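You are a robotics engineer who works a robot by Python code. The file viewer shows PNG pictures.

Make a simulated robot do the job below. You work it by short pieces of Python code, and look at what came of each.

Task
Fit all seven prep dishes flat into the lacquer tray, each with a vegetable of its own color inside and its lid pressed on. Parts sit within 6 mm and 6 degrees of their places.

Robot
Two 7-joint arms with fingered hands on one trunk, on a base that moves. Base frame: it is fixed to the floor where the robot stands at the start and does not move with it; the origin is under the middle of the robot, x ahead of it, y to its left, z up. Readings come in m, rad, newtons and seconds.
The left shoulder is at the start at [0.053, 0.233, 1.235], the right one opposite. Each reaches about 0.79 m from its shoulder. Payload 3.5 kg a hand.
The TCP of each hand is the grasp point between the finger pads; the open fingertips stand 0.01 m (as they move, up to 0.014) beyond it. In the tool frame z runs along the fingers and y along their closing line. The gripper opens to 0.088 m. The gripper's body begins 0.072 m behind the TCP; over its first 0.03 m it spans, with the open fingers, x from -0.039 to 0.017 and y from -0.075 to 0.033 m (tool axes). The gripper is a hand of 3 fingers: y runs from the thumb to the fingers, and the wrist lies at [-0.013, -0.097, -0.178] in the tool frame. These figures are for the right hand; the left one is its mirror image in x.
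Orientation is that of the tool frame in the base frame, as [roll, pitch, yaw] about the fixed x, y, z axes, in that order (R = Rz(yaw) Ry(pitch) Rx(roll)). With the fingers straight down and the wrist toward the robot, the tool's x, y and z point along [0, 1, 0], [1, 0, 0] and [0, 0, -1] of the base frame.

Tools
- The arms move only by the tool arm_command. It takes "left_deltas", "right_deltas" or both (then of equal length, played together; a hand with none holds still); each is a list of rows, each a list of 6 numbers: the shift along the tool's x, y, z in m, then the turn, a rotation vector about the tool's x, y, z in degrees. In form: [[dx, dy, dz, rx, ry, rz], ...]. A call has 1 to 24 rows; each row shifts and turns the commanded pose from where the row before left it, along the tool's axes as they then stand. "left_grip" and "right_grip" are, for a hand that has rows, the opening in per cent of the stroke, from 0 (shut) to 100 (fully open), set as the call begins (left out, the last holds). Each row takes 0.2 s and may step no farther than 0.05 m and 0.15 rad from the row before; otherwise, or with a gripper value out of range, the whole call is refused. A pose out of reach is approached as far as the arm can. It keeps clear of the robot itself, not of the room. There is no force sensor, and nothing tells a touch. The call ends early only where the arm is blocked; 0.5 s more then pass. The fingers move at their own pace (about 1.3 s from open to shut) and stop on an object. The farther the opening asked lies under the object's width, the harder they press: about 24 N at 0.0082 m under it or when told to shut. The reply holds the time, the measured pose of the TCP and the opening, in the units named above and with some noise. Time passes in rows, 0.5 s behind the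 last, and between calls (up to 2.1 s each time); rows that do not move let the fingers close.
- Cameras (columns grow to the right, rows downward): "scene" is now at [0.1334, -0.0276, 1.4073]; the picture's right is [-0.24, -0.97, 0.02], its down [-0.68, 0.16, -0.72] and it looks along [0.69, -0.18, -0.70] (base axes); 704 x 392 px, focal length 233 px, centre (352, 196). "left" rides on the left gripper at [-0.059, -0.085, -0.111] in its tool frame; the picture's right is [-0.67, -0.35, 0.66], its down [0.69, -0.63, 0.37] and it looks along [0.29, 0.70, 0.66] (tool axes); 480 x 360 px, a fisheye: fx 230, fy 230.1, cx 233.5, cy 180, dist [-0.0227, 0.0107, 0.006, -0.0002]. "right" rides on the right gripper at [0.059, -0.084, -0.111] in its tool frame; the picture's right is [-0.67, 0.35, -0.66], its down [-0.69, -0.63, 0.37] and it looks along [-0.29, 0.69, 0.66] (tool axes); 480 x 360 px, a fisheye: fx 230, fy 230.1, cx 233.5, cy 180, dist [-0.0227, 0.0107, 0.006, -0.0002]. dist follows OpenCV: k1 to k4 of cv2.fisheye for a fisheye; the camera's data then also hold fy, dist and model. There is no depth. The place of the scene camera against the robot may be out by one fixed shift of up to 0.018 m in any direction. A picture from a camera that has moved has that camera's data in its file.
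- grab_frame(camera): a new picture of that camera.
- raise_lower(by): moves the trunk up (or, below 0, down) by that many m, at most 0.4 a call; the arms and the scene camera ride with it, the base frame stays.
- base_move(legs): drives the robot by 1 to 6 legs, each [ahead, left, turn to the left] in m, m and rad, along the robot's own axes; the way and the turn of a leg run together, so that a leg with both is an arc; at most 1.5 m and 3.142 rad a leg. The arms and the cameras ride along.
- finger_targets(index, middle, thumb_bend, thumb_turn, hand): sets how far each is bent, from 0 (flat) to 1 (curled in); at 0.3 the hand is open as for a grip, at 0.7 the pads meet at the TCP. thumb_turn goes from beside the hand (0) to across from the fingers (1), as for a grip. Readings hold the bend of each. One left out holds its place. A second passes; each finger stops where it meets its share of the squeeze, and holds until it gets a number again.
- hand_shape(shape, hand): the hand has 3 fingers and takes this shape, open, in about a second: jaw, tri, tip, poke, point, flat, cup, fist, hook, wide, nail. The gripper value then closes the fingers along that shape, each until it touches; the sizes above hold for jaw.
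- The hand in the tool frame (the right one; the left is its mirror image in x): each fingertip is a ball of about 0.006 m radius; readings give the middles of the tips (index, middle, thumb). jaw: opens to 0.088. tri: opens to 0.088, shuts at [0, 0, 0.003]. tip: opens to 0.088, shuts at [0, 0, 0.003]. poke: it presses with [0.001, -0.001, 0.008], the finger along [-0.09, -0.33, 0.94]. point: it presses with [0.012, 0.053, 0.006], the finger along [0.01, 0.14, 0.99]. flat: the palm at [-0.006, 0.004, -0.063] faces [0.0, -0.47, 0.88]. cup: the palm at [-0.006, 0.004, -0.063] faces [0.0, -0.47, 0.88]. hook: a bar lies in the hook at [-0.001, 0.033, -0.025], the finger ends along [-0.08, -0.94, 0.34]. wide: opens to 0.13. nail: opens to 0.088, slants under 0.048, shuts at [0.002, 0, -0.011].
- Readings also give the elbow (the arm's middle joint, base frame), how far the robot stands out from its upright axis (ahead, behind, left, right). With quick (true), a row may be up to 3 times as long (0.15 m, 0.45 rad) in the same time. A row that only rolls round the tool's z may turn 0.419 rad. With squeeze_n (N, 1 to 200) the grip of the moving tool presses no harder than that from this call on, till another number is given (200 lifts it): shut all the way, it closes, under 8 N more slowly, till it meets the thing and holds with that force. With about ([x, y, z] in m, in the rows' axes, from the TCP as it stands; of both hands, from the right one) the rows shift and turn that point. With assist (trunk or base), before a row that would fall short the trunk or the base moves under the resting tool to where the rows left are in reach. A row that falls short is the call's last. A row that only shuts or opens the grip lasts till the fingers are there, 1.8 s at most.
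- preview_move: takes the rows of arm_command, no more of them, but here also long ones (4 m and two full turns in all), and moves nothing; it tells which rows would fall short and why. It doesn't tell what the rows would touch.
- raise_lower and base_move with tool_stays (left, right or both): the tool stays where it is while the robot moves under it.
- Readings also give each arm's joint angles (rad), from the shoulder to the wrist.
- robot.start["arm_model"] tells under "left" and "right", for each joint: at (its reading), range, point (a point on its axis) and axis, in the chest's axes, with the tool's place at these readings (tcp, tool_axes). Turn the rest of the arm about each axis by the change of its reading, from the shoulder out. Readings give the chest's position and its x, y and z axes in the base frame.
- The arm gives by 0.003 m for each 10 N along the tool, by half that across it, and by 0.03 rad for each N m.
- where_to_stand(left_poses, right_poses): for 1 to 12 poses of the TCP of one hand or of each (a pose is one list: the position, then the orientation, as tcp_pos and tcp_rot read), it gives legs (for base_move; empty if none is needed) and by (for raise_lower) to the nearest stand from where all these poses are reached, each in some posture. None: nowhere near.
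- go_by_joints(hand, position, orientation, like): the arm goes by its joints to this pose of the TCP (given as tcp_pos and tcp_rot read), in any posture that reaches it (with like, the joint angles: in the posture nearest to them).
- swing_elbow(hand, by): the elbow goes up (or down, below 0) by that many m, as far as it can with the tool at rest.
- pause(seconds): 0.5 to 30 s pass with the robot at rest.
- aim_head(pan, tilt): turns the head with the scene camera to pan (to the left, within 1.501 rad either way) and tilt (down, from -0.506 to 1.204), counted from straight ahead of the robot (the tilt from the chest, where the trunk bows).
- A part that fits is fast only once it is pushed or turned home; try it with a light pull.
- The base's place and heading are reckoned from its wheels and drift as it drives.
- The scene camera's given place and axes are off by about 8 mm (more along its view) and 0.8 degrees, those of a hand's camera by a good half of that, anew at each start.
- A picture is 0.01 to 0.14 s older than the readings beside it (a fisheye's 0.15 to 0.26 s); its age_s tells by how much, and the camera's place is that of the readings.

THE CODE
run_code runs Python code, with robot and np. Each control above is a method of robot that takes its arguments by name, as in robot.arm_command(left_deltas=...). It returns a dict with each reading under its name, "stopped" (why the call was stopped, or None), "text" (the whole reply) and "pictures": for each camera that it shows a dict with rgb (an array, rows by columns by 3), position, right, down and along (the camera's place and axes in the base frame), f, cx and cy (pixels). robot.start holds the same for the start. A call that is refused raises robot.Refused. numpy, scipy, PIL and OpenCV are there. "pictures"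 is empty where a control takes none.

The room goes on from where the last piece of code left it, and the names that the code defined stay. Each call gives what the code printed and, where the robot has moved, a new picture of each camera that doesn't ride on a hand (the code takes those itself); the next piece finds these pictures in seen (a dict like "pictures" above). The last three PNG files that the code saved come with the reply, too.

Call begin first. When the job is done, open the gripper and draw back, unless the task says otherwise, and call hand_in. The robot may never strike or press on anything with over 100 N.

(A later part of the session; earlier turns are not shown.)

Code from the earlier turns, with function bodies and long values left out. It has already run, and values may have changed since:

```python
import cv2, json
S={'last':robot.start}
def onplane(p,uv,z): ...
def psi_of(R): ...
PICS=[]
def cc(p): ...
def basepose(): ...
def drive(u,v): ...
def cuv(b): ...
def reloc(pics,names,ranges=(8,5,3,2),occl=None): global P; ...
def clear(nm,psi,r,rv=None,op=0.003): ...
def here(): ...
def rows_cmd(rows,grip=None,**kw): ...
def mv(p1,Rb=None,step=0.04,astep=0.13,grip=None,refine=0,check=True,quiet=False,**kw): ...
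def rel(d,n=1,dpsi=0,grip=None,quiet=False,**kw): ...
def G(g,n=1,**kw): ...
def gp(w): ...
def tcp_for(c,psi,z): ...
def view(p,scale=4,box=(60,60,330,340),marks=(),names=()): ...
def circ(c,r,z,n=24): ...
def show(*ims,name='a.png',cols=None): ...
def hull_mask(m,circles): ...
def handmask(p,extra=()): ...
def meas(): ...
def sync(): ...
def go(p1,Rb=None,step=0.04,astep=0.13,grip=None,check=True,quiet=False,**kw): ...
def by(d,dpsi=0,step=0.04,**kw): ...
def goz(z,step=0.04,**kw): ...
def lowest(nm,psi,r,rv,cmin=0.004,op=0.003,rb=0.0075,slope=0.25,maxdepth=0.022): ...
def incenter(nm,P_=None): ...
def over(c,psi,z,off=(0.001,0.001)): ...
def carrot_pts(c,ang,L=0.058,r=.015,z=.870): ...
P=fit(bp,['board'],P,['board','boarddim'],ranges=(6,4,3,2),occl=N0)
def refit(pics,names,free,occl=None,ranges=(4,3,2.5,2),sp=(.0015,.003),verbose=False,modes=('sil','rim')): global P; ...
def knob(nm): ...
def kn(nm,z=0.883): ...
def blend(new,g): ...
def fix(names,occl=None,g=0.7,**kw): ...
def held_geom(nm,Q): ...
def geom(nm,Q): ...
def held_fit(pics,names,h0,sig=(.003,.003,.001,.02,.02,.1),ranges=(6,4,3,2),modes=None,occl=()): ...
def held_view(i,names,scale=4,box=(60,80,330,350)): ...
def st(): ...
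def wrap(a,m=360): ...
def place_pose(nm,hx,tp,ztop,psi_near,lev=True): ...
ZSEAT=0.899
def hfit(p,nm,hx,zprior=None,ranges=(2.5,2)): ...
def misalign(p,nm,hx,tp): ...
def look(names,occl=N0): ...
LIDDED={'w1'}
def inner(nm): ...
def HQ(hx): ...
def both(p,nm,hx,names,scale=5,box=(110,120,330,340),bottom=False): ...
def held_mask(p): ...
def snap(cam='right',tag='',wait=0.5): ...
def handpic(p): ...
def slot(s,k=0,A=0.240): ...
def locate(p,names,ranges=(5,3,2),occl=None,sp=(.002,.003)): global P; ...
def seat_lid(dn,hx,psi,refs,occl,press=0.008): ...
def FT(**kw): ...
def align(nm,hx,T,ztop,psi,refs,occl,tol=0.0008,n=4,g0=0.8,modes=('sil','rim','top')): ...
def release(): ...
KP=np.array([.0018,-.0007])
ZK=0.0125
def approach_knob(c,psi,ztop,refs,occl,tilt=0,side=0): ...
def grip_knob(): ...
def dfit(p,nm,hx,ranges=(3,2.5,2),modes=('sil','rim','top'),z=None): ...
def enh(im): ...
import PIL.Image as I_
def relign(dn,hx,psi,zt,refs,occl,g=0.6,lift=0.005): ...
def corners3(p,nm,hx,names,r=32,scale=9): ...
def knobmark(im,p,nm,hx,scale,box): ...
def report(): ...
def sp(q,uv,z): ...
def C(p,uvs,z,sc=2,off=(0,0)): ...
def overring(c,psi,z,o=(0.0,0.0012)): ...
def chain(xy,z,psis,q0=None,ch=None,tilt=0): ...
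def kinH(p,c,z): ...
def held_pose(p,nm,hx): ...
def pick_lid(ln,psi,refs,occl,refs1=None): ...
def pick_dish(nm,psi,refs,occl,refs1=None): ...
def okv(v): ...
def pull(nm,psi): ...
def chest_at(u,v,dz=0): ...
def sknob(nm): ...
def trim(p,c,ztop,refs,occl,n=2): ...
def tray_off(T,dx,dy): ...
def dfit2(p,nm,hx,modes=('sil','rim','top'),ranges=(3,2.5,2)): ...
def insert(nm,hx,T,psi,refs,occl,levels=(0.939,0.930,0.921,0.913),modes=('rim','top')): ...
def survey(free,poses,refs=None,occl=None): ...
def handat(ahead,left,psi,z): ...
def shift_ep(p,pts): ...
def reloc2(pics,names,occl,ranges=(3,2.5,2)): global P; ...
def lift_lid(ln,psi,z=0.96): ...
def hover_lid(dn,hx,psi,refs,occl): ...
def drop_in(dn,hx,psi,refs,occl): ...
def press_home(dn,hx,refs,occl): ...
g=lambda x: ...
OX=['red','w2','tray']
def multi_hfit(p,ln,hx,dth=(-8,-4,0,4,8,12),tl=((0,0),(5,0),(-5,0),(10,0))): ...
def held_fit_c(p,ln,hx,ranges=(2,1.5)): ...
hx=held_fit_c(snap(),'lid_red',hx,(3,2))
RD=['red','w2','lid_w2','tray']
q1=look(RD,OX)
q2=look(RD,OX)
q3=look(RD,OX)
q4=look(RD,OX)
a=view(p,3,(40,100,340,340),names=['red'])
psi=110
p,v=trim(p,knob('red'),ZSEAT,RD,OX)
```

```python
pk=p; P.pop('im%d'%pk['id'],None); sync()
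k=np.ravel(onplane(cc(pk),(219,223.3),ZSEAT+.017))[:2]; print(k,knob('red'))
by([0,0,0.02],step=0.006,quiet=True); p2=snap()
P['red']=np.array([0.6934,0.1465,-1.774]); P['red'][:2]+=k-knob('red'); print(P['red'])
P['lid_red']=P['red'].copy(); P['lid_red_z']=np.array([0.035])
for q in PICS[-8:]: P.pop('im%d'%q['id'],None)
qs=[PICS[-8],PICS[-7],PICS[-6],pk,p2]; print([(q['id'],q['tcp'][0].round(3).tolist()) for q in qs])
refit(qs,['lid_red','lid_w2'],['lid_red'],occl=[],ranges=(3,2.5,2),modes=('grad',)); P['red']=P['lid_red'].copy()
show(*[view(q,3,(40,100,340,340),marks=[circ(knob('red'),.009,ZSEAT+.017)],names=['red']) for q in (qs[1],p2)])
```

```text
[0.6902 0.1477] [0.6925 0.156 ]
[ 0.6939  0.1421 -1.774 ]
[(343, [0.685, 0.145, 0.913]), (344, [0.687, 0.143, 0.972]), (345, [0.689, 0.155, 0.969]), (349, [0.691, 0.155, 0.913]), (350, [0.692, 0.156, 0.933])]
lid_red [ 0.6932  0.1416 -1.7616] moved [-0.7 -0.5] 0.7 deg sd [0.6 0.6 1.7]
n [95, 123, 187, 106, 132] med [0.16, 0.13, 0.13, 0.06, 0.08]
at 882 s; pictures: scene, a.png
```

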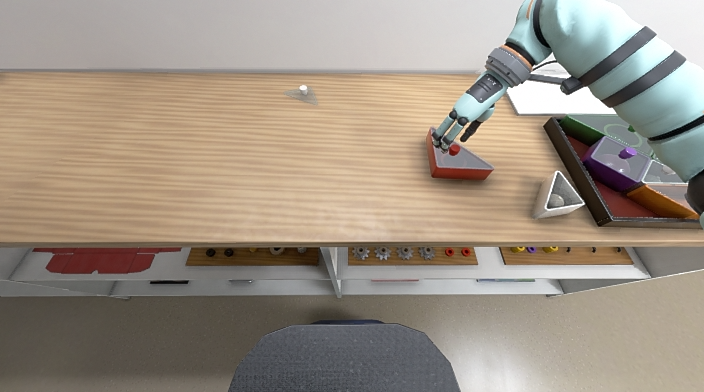

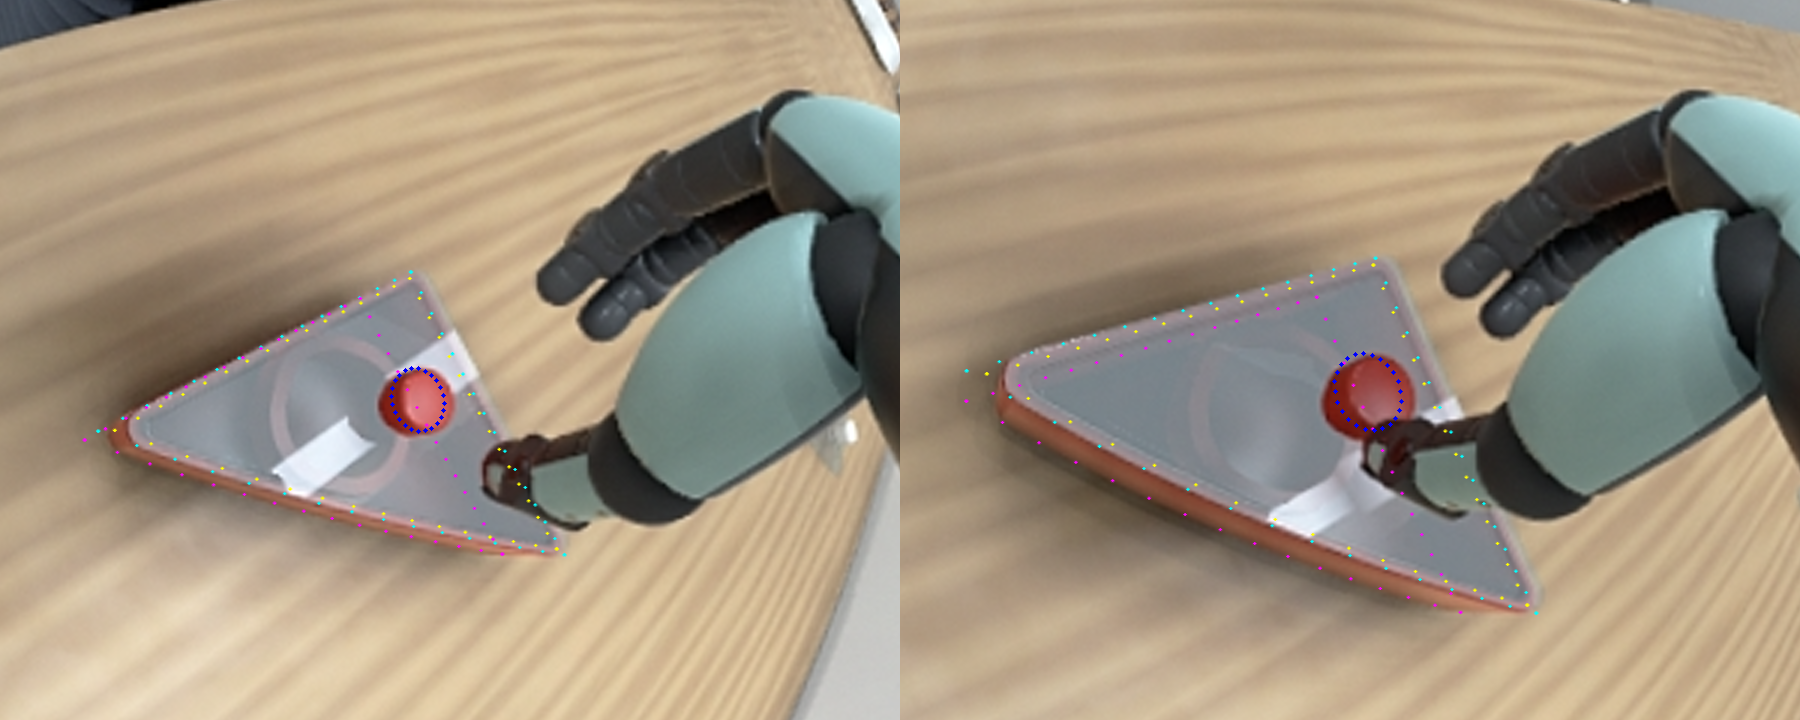

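```python
goz(0.965,quiet=True)
go(*over(knob('red')+[0.01,0.0],20,0.955),quiet=True); pr1=fix(['lid_w2','board','w2','tray'],occl=OX,g=0.5)
go(*over(knob('red')+[-0.03,0.07],-45,0.95),quiet=True); pr2=fix(['lid_w2','board','w2','tray'],occl=OX,g=0.5)
show(*[view(q,3,(60,100,370,360),marks=[circ(knob('red'),.009,ZSEAT+.017)],names=['red']) for q in (pr1,pr2)])
```

```text
vis [0.7019 0.1488 0.9551] psi 20.29 corr [1.4 0.7 0.6] [-0.01 -0.04  0.03] vs est [1.7 0.7 0.1] n 113 med 0.17
vis [0.6591 0.2174 0.9476] psi -45.06 corr [ 0.2 -0.8 -0. ] [-0.03 -0.05 -0.04] vs est [-1.3  0.4 -1.3] n 98 med 0.19
at 889 s; pictures: scene, a.png
```

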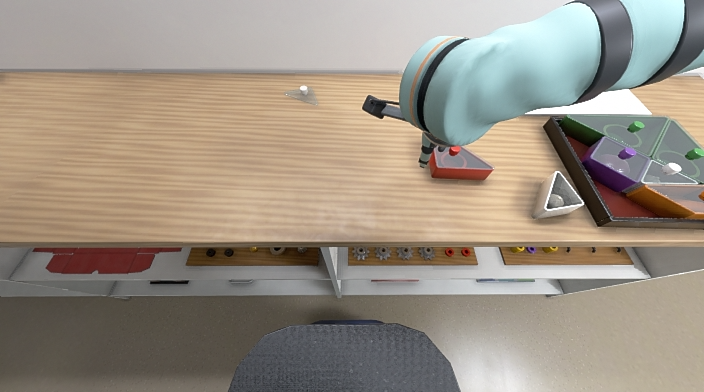

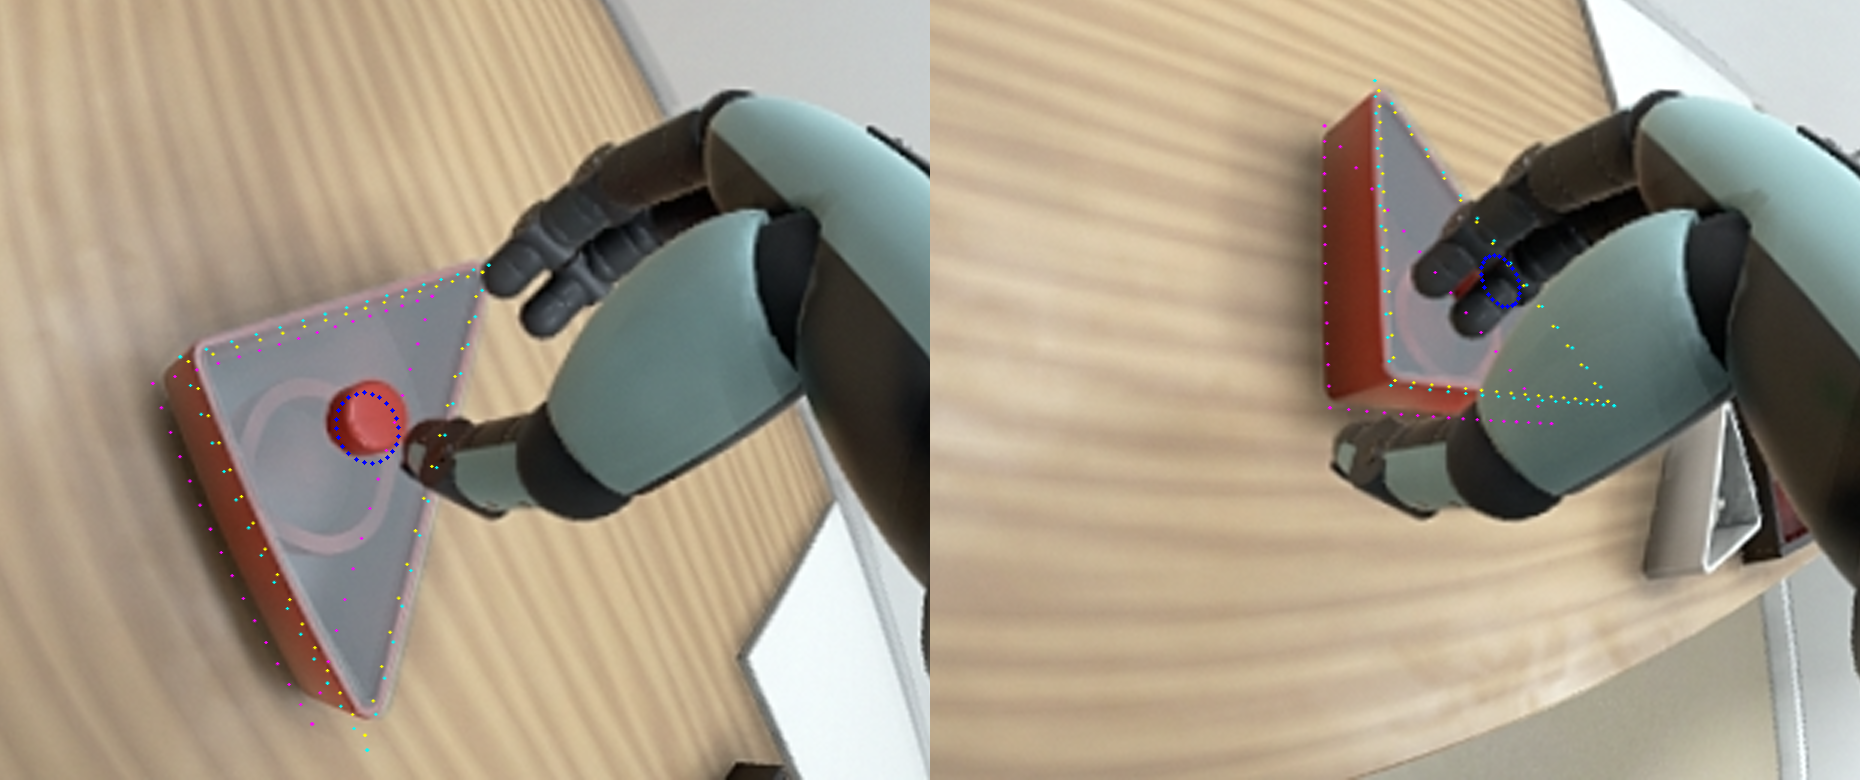

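```python
P['lid_red'][:2]+=[0.0015,0.0025]
for q in qs: P.pop('im%d'%q['id'],None)
q3=[qs[1],qs[2],p2,pr1,pr2]
refit(q3,['lid_red','lid_w2','board','w2','tray'],['lid_red'],occl=['w2','tray'],ranges=(2.5,2),modes=('sil','rim','grad'))
P['red']=P['lid_red'].copy()
kpx=[(qs[1],(424/3+40,400/3+100)),(p2,(479/3+40,390/3+100)),(pr1,(375/3+60,416/3+100))]
A=np.zeros((3,3)); b=np.zeros(3)
for q,uv in kpx:
    c=cc(q); X1=np.ravel(onplane(c,uv,0.9)); o=np.array(c['position']); d=(X1-o)/np.linalg.norm(X1-o); M=np.eye(3)-np.outer(d,d); A+=M; b+=M@o
print('knob top',np.linalg.solve(A,b),knob('red'))
z=lambda q,b,s:cv2.resize(q['rgb'][b[1]:b[3],b[0]:b[2]],None,fx=s,fy=s,interpolation=cv2.INTER_CUBIC)
I_.fromarray(np.hstack([z(pr2,(180,120,250,250),7),z(pr1,(105,205,205,335),7)])).save('b.png')
show(*[view(q,3,(60,100,270,360),marks=[circ(knob('red'),.009,ZSEAT+.017)],names=['red']) for q in (p2,pr1,pr2)])
```

```text
lid_red [ 0.6937  0.1434 -1.7608] moved [-1.  -0.7] 0.0 deg sd [0.6 0.5 2. ]
n [127, 181, 117, 190, 156] med [0.18, 0.16, 0.11, 0.12, 0.26]
knob top [0.6899 0.1472 0.9184] [0.69  0.149]
at 889 s; pictures: b.png, a.png
```

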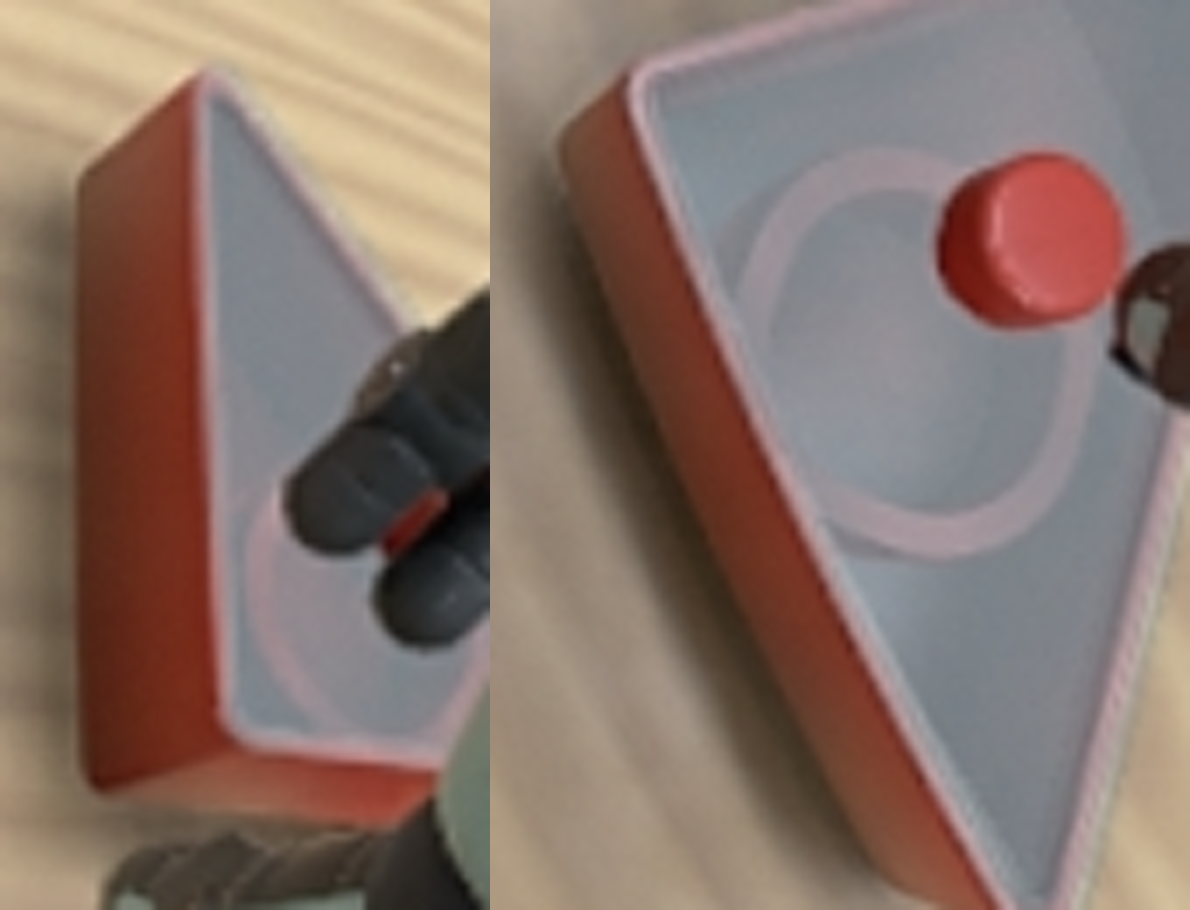

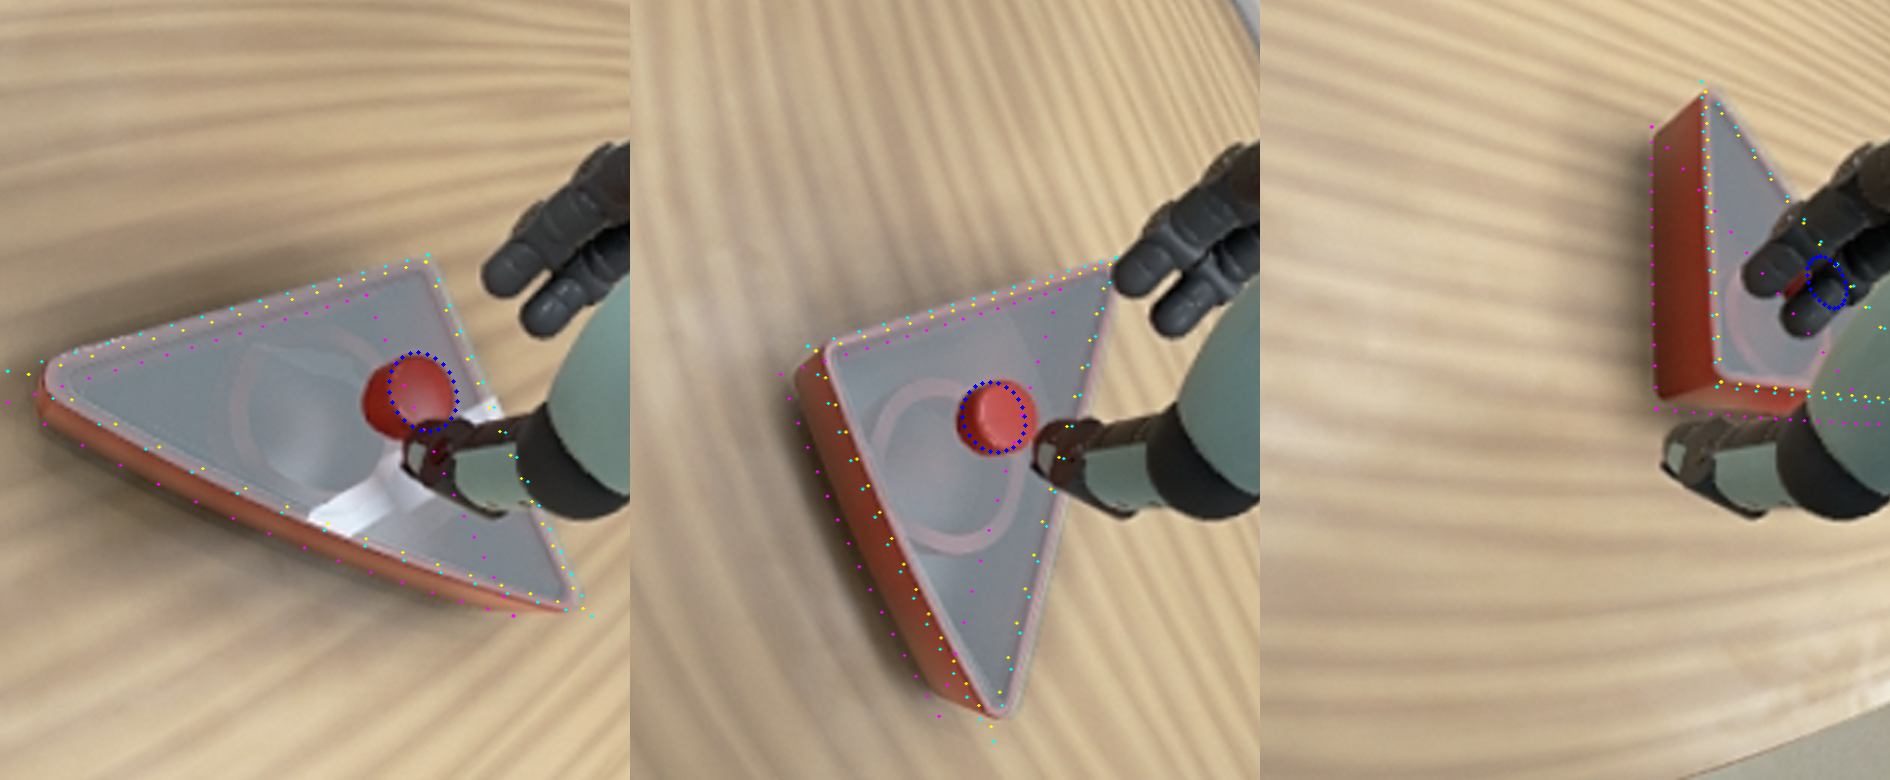

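```python
P['lid_red'][:2]+=[0.0008,0]; P['red']=P['lid_red'].copy()
go(*over(knob('red'),20,0.97),quiet=True); go(*over(knob('red'),psi,0.97),quiet=True); sync()
p=approach_knob(knob('red'),psi,ZSEAT,['lid_red','lid_w2'],[]); v=kinH(p,knob('red'),ZSEAT); print(p['tcp'][0])
show(view(p,6,(50,150,300,320),marks=[circ(knob('red'),.009,ZSEAT+.017)],names=['red']))
```

```text
vis [0.6902 0.1495 0.9376] psi 109.83 corr [-1.1  2.2 -1.5] [0.01 0.03 0.01] vs est [-0.4  2.5 -3.9] n 114 med 0.06
vis [0.6913 0.1468 0.9286] psi 109.86 corr [-0.5  1.7 -3.2] [-0.03  0.04 -0.04] vs est [ 0.7 -0.2  0.1] n 108 med 0.09
vis [0.6909 0.1471 0.912 ] psi 109.85 corr [-0.3  1.6 -2.3] [-0.02  0.04 -0.05] vs est [0.3 0.1 0.5] n 102 med 0.09
knob in H [  1.8  -0.5 -13. ]
[0.6893 0.1433 0.9152]
at 899 s; pictures: scene, a.png
```

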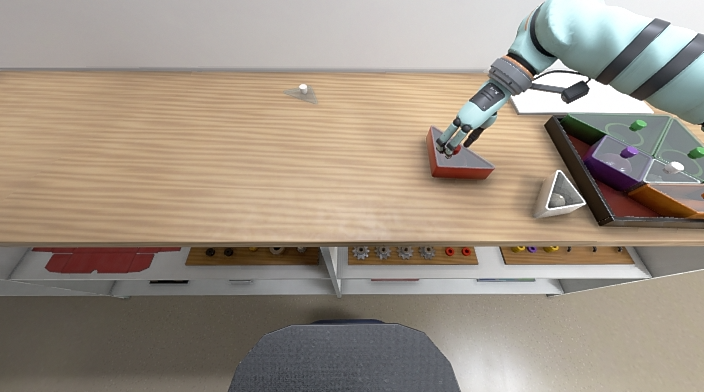

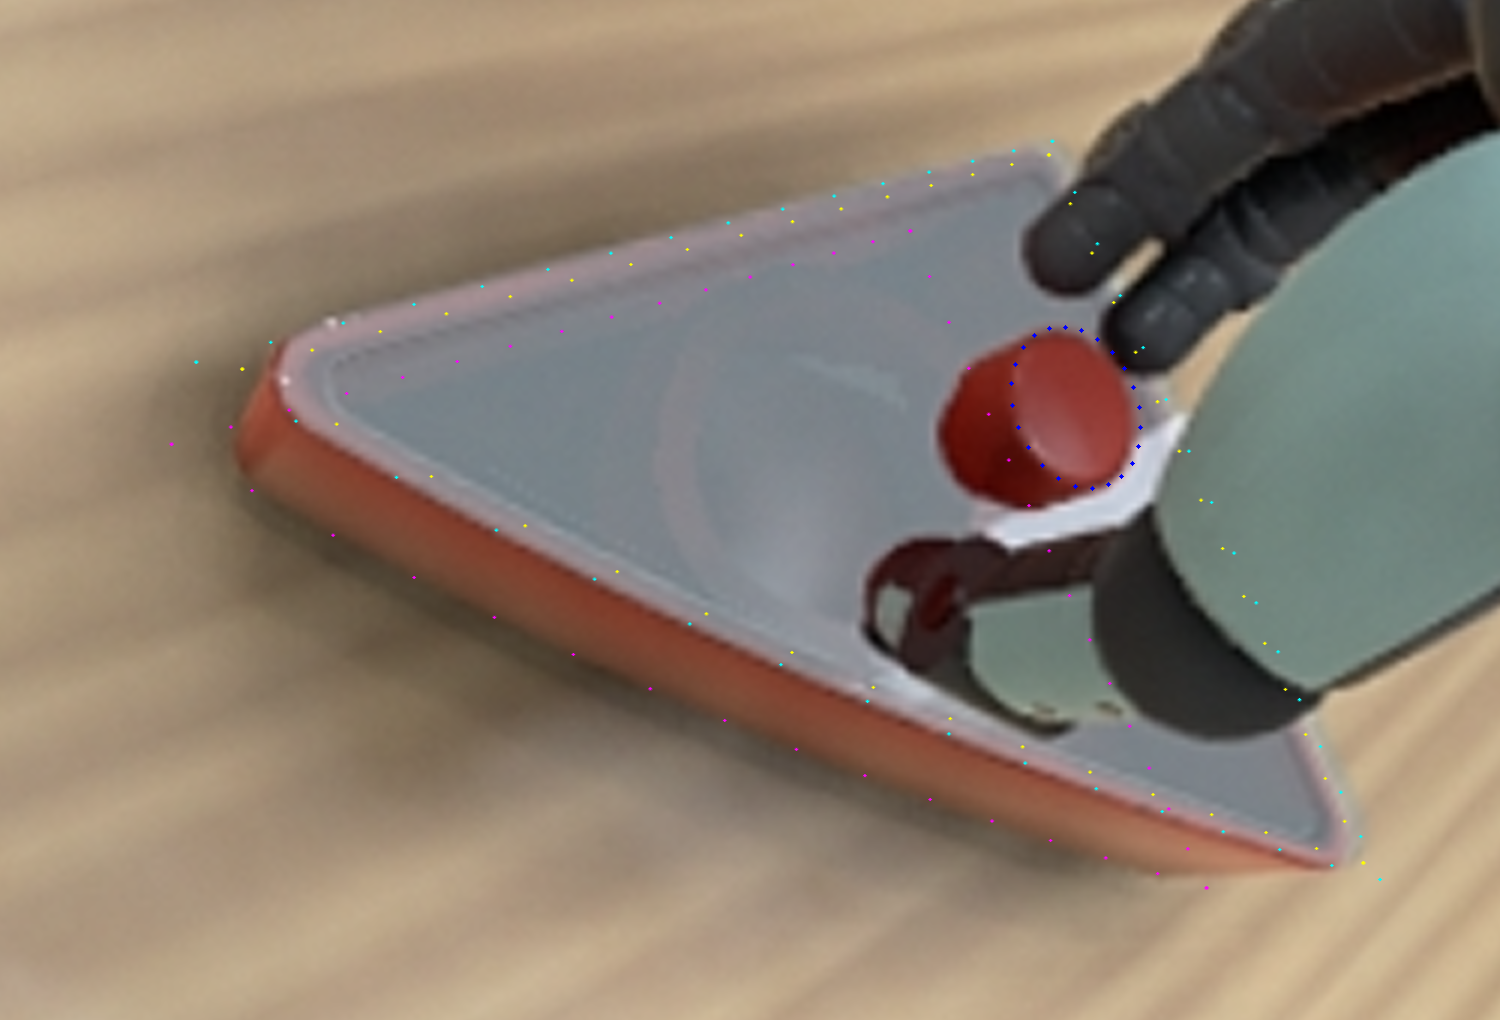

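```python
by([0,0,-0.0007],quiet=True); grip_knob(); p0=snap()
hx=np.array([*KP,-ZK,0,0,P['red'][2]-np.radians(psi)]); hx=held_fit_c(p0,'lid_red',hx,(4,2.5,2)); h0=hx.copy()
by([0,0,0.004],step=0.002,quiet=True); p1=snap(); hx=held_fit_c(p1,'lid_red',hx,(5,3,2))
by([0,0,0.006],step=0.002,quiet=True); p2=snap(); hx=held_fit_c(p2,'lid_red',hx,(5,3,2)); st()
show(both(p0,'red',h0,[],3,(40,140,340,340),True),both(p2,'red',hx,[],3,(40,140,340,340),True))
```

```text
t 899.9 w 0.0239 [0.6, 0.6, 0.55, 1.0] [[4.6, 17.0, 3.7], [-9.7, 17.0, 3.5], [0.0, -22.4, 2.9]]
t 901.2 w 0.0108 [0.62, 0.63, 0.68, 1.0] [[4.6, 14.9, 4.1], [-9.3, 14.2, 4.5], [0.8, -11.0, 3.1]]
t 901.7 w 0.0102 [0.62, 0.63, 0.71, 1.0] [[4.0, 13.4, 3.8], [-9.3, 14.2, 4.5], [0.5, -11.6, 4.0]]
held xyz [  2.    0.1 -12.4] tilt [0.04 0.02] theta -210.91 n 104 med 0.08
held xyz [  2.    0.2 -12.5] tilt [ 0.95 -0.05] theta -209.19 n 104 med 0.12
held xyz [  2.1   0.2 -12.5] tilt [ 1.07 -0.15] theta -209.13 n 104 med 0.11
t 904.8 w 0.0103 [0.62, 0.63, 0.7, 1.0] [[4.0, 13.4, 3.8], [-9.3, 14.2, 4.5], [0.0, -11.2, 3.6]]
at 905 s; pictures: scene, a.png
```

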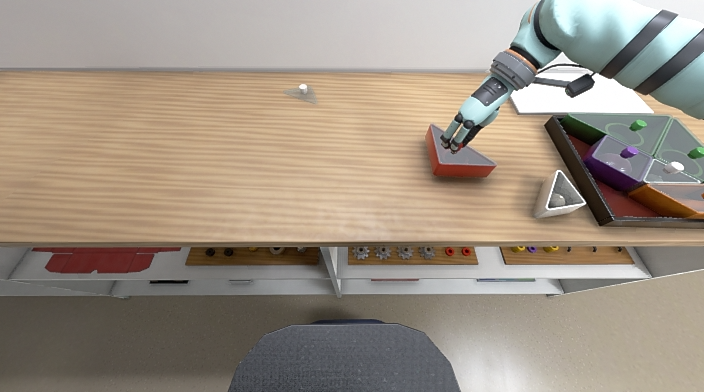

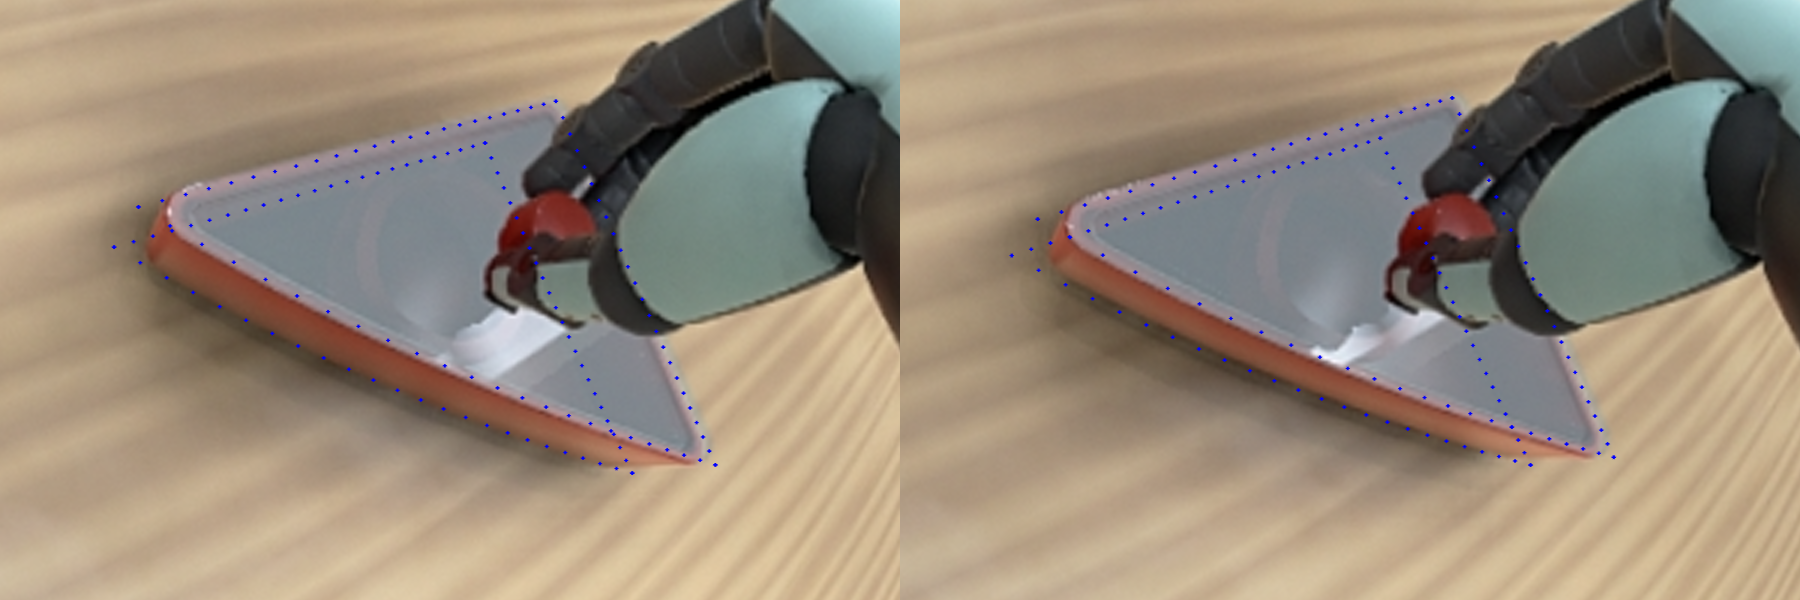

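```python
goz(0.945,step=0.007,quiet=True); goz(0.99,step=0.012,quiet=True)
T=slot('M'); psi=wrap(np.degrees(T[2]-hx[5])-110,360)+110; print(psi,cuv(sknob('red')))
go(*handat(0.50,-0.17,psi,0.99),step=0.015,astep=0.06,quiet=True)
pw=snap(); hx=held_fit_c(pw,'lid_red',hx,(4,2.5,2)); print(S['last']['right_elbow'])
r=drive(0.40,0.02); sync(); print(S['est'][0],psi_of(S['est'][1]),r['right_elbow'])
OC2=['tray','w1','pur','g1','g2','w2','org']; REF2=['tray','w1','pur','g1','g2','org','w2','board']
S['held']=('red',hx); pa=snap(); reloc([pa],REF2,occl=OC2,ranges=(8,5,3,2)); sync(); print(cuv(basepose()),basepose()[2])
I_.fromarray(both(pw,'red',hx,[],6,(60,160,310,310),True)).save('b.png')
show(both(pa,'red',hx,REF2,3,(0,0,480,360),True))
```

```text
109.04762932696633 [-0.0688 -0.1178]
held xyz [  2.2   0.1 -12.5] tilt [ 1.46 -0.31] theta -208.93 n 104 med 0.08
[0.4821, -0.0536, 1.1278]
legs [[-0.082, -0.359, 0.0]] now [0.4055 0.0164] -0.14749030129799573 stands out [0.613, 0.256, 0.564, 0.49]
[ 0.5733 -0.1684  0.9937] 108.81641453403965 [0.3224, -0.3958, 1.1229]
ep7 [0.0231 0.0232 0.0468] n [263] med [0.17]
[0.4038 0.0211] -0.1451744795166307
at 912 s; pictures: scene, b.png, a.png
```

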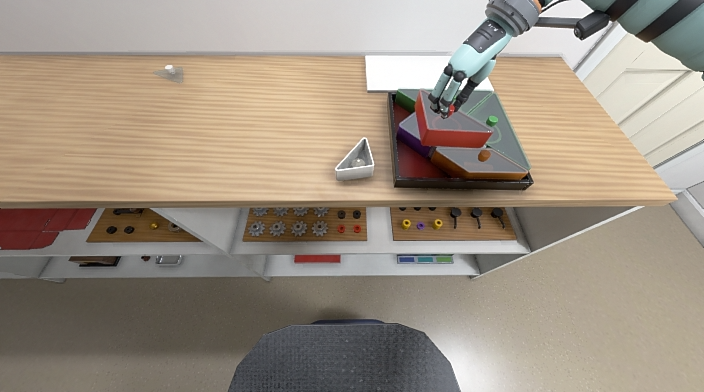

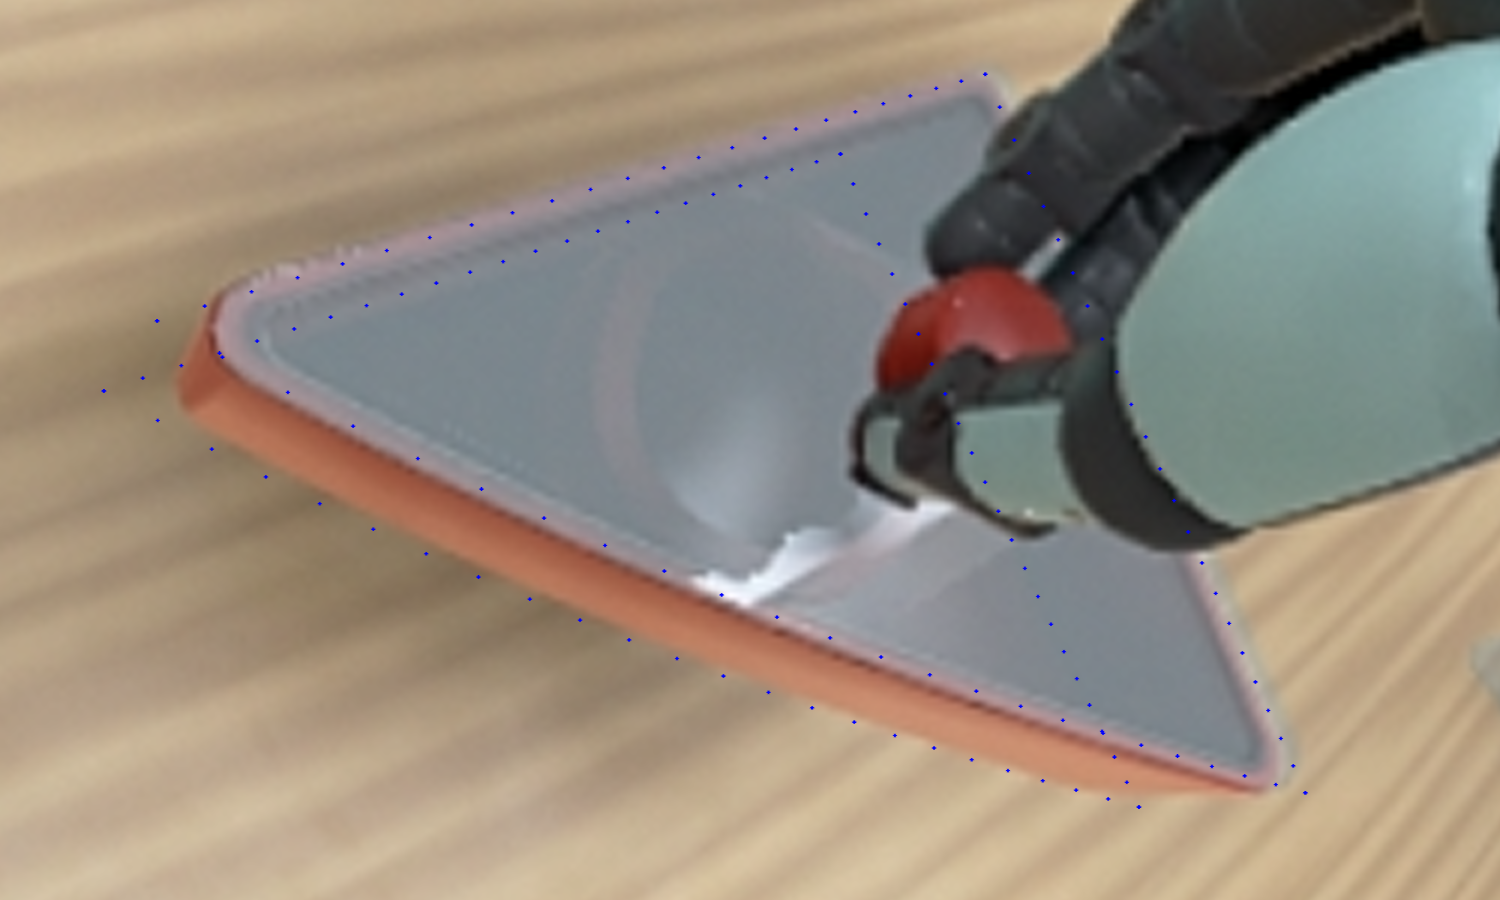

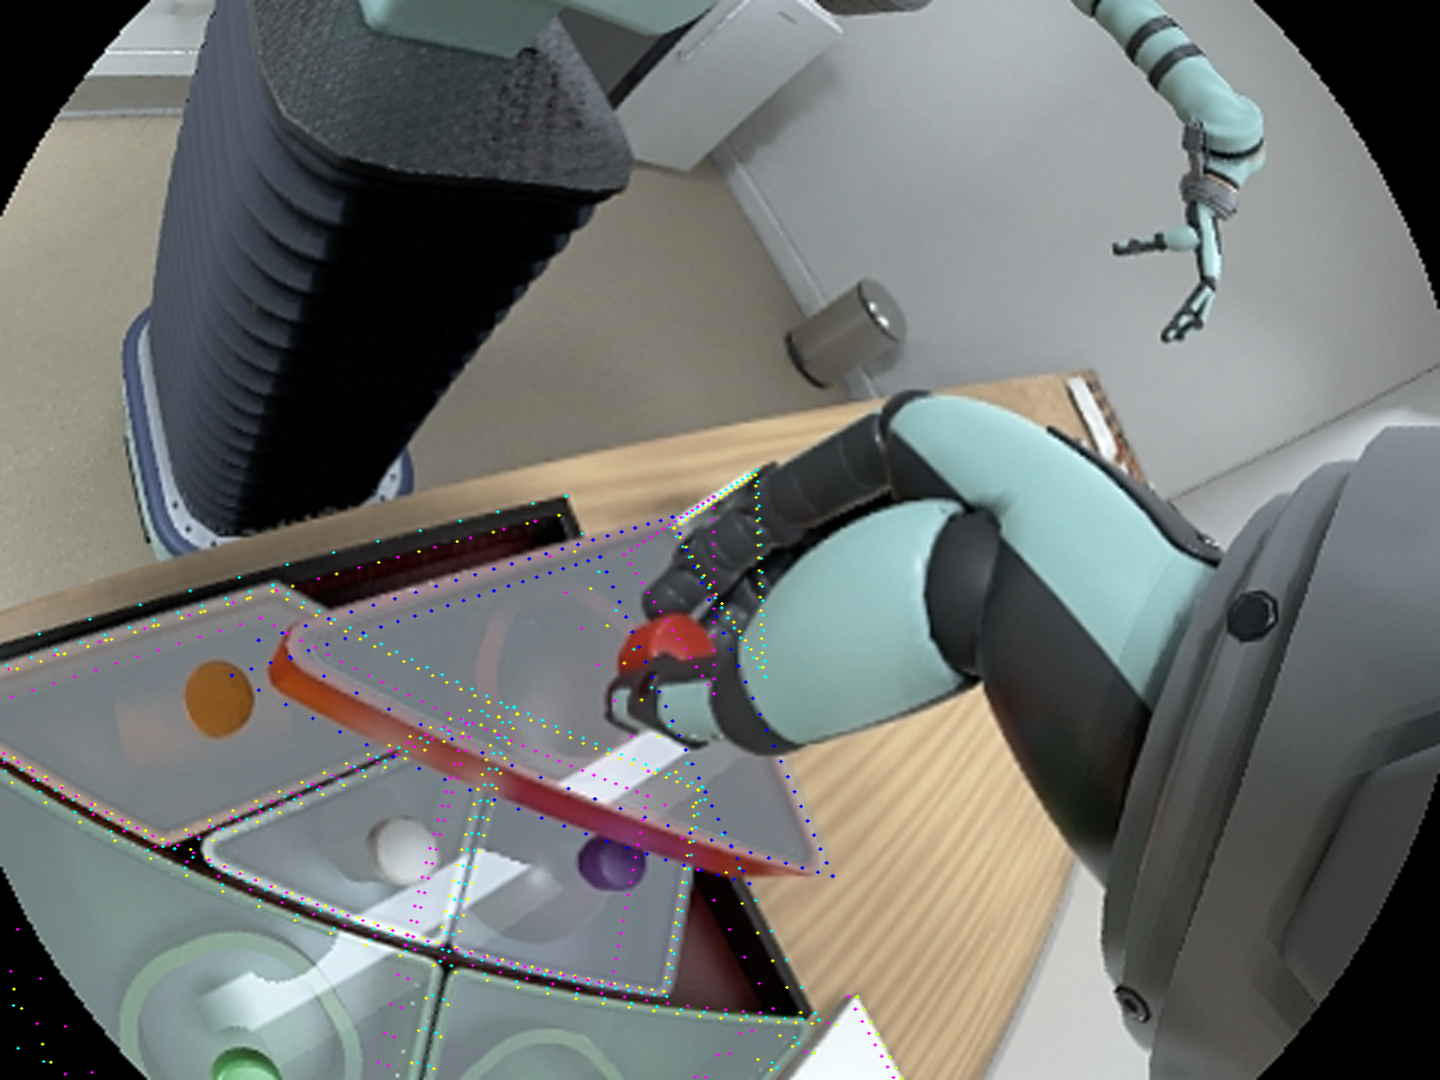

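```python
h=hx.copy(); h[4]=np.radians(-3); h[0]+=0.0005
hA=dfit2(pa,'red',h); hA=dfit2(pa,'red',hA); hB=dfit2(pw,'red',h)
I_.fromarray(np.vstack([both(pa,'red',hA,[],6,(70,160,300,310),True),both(pw,'red',hA,[],6,(70,160,300,310),True)])).save('a.png')
```

```text
held xyz [  2.    0.2 -12.5] tilt [ 0.85 -3.03] theta -209.61 n 118 med 0.19
held xyz [  2.    0.3 -12.5] tilt [ 0.72 -3.1 ] theta -209.64 n 118 med 0.19
held xyz [  2.4  -0.2 -12.6] tilt [ 1.39 -2.45] theta -209.33 n 113 med 0.18
at 912 s; pictures: a.png
```

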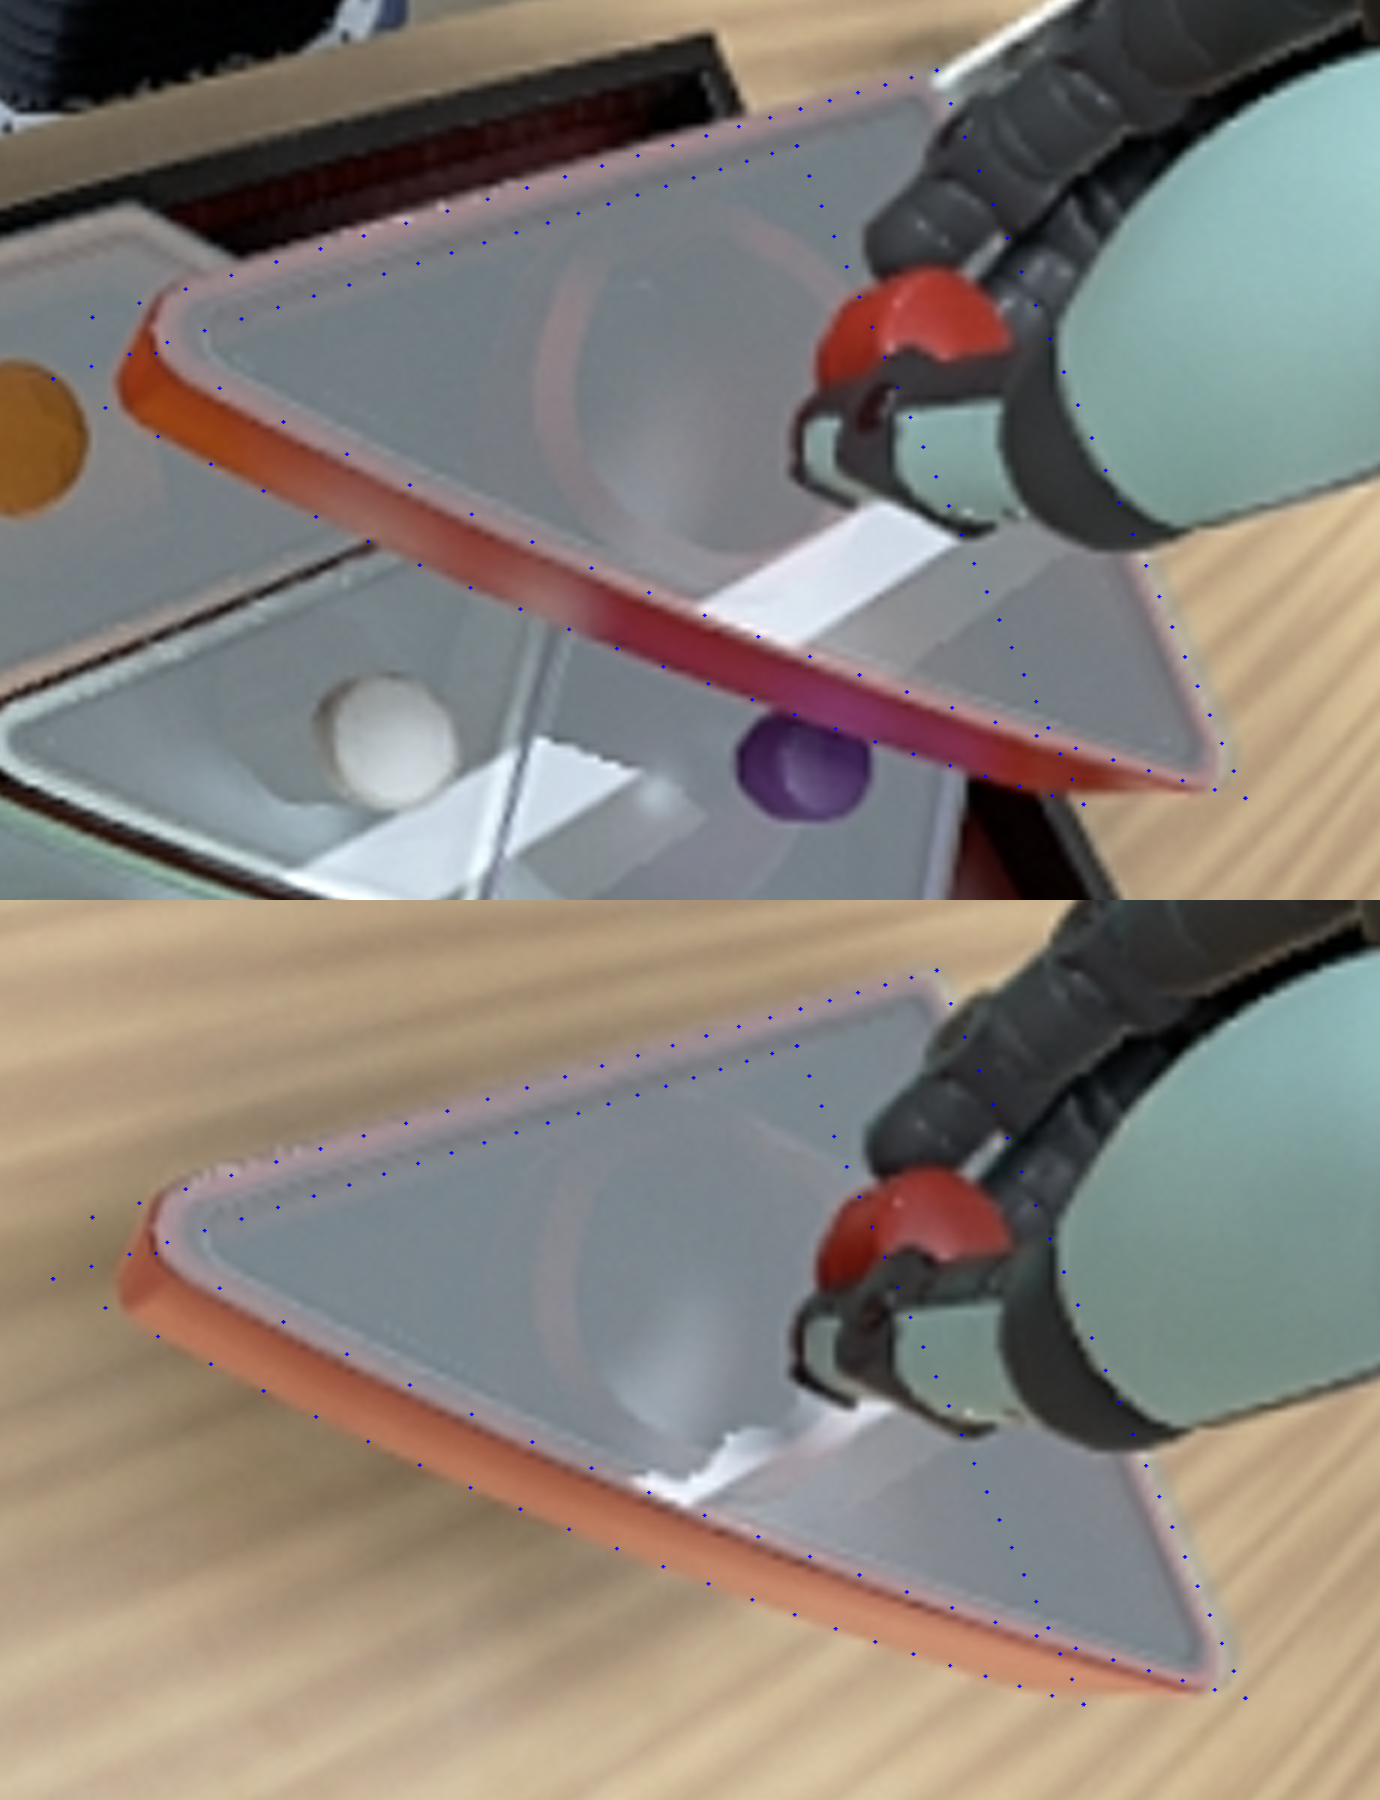

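```python
hx=(hA*2+hB)/3
def align2(nm,hx,T,ztop,psi,refs,occl,n=4):
    for i in range(n):
        go(*place_pose(nm,hx,T,ztop,psi),step=0.012,quiet=True); S['held']=(nm,hx)
        p=fix(refs,occl=occl,g=0.8 if i==0 else 0.55); hx=0.5*hx+0.5*dfit2(p,nm,hx); misalign(p,nm,hx,T)
        tp,tR=place_pose(nm,hx,T,ztop,psi)
        if np.linalg.norm((p['vis'][0]-tp)[:2])<0.0008 and abs(psi_of(tR)-psi_of(p['vis'][1]))<0.6 and i>0: break
    return hx,p
T=tray_off(slot('M'),-0.2,0.2); psi=wrap(np.degrees(T[2]-hx[5])-110,360)+110
go(*place_pose('red',hx,T,0.975,psi),step=0.012,quiet=True)
hx,p=align2('red',hx,T,0.952,psi,REF2,OC2); st()
P['red']=T.copy(); P['red_z']=np.array([0.008])
show(both(p,'red',hx,['tray','w1','pur','org'],5,(0,110,330,360),True))
```

```text
vis [ 0.5552 -0.1276  0.9653] psi 109.50 corr [ 1.9  1.2 -0.1] [ 0.04 -0.08 -0.07] vs est [1.1 0.2 0.7] n 140 med 0.14
held xyz [  2.2  -0.1 -12.7] tilt [ 1.21 -3.17] theta -209.62 n 115 med 0.15
  part vs target: dxy mm [1.2 0.3] top z 0.9526 dth 0.04 tilt [-0.  -0.3]
vis [ 0.5543 -0.1277  0.9645] psi 109.46 corr [ 1.1 -0.2 -1. ] [ 0.01 -0.06 -0.06] vs est [ 0.4  0.2 -0.2] n 152 med 0.12
held xyz [  2.1   0.  -12.7] tilt [ 1.01 -3.22] theta -209.70 n 112 med 0.10
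  part vs target: dxy mm [0.4 0.1] top z 0.9517 dth -0.07 tilt [0.1 0.1]
t 915.4 w 0.0102 [0.62, 0.63, 0.7, 1.0] [[4.0, 13.4, 3.8], [-9.3, 14.2, 4.5], [0.0, -11.2, 3.6]]
at 915 s; pictures: scene, a.png
```

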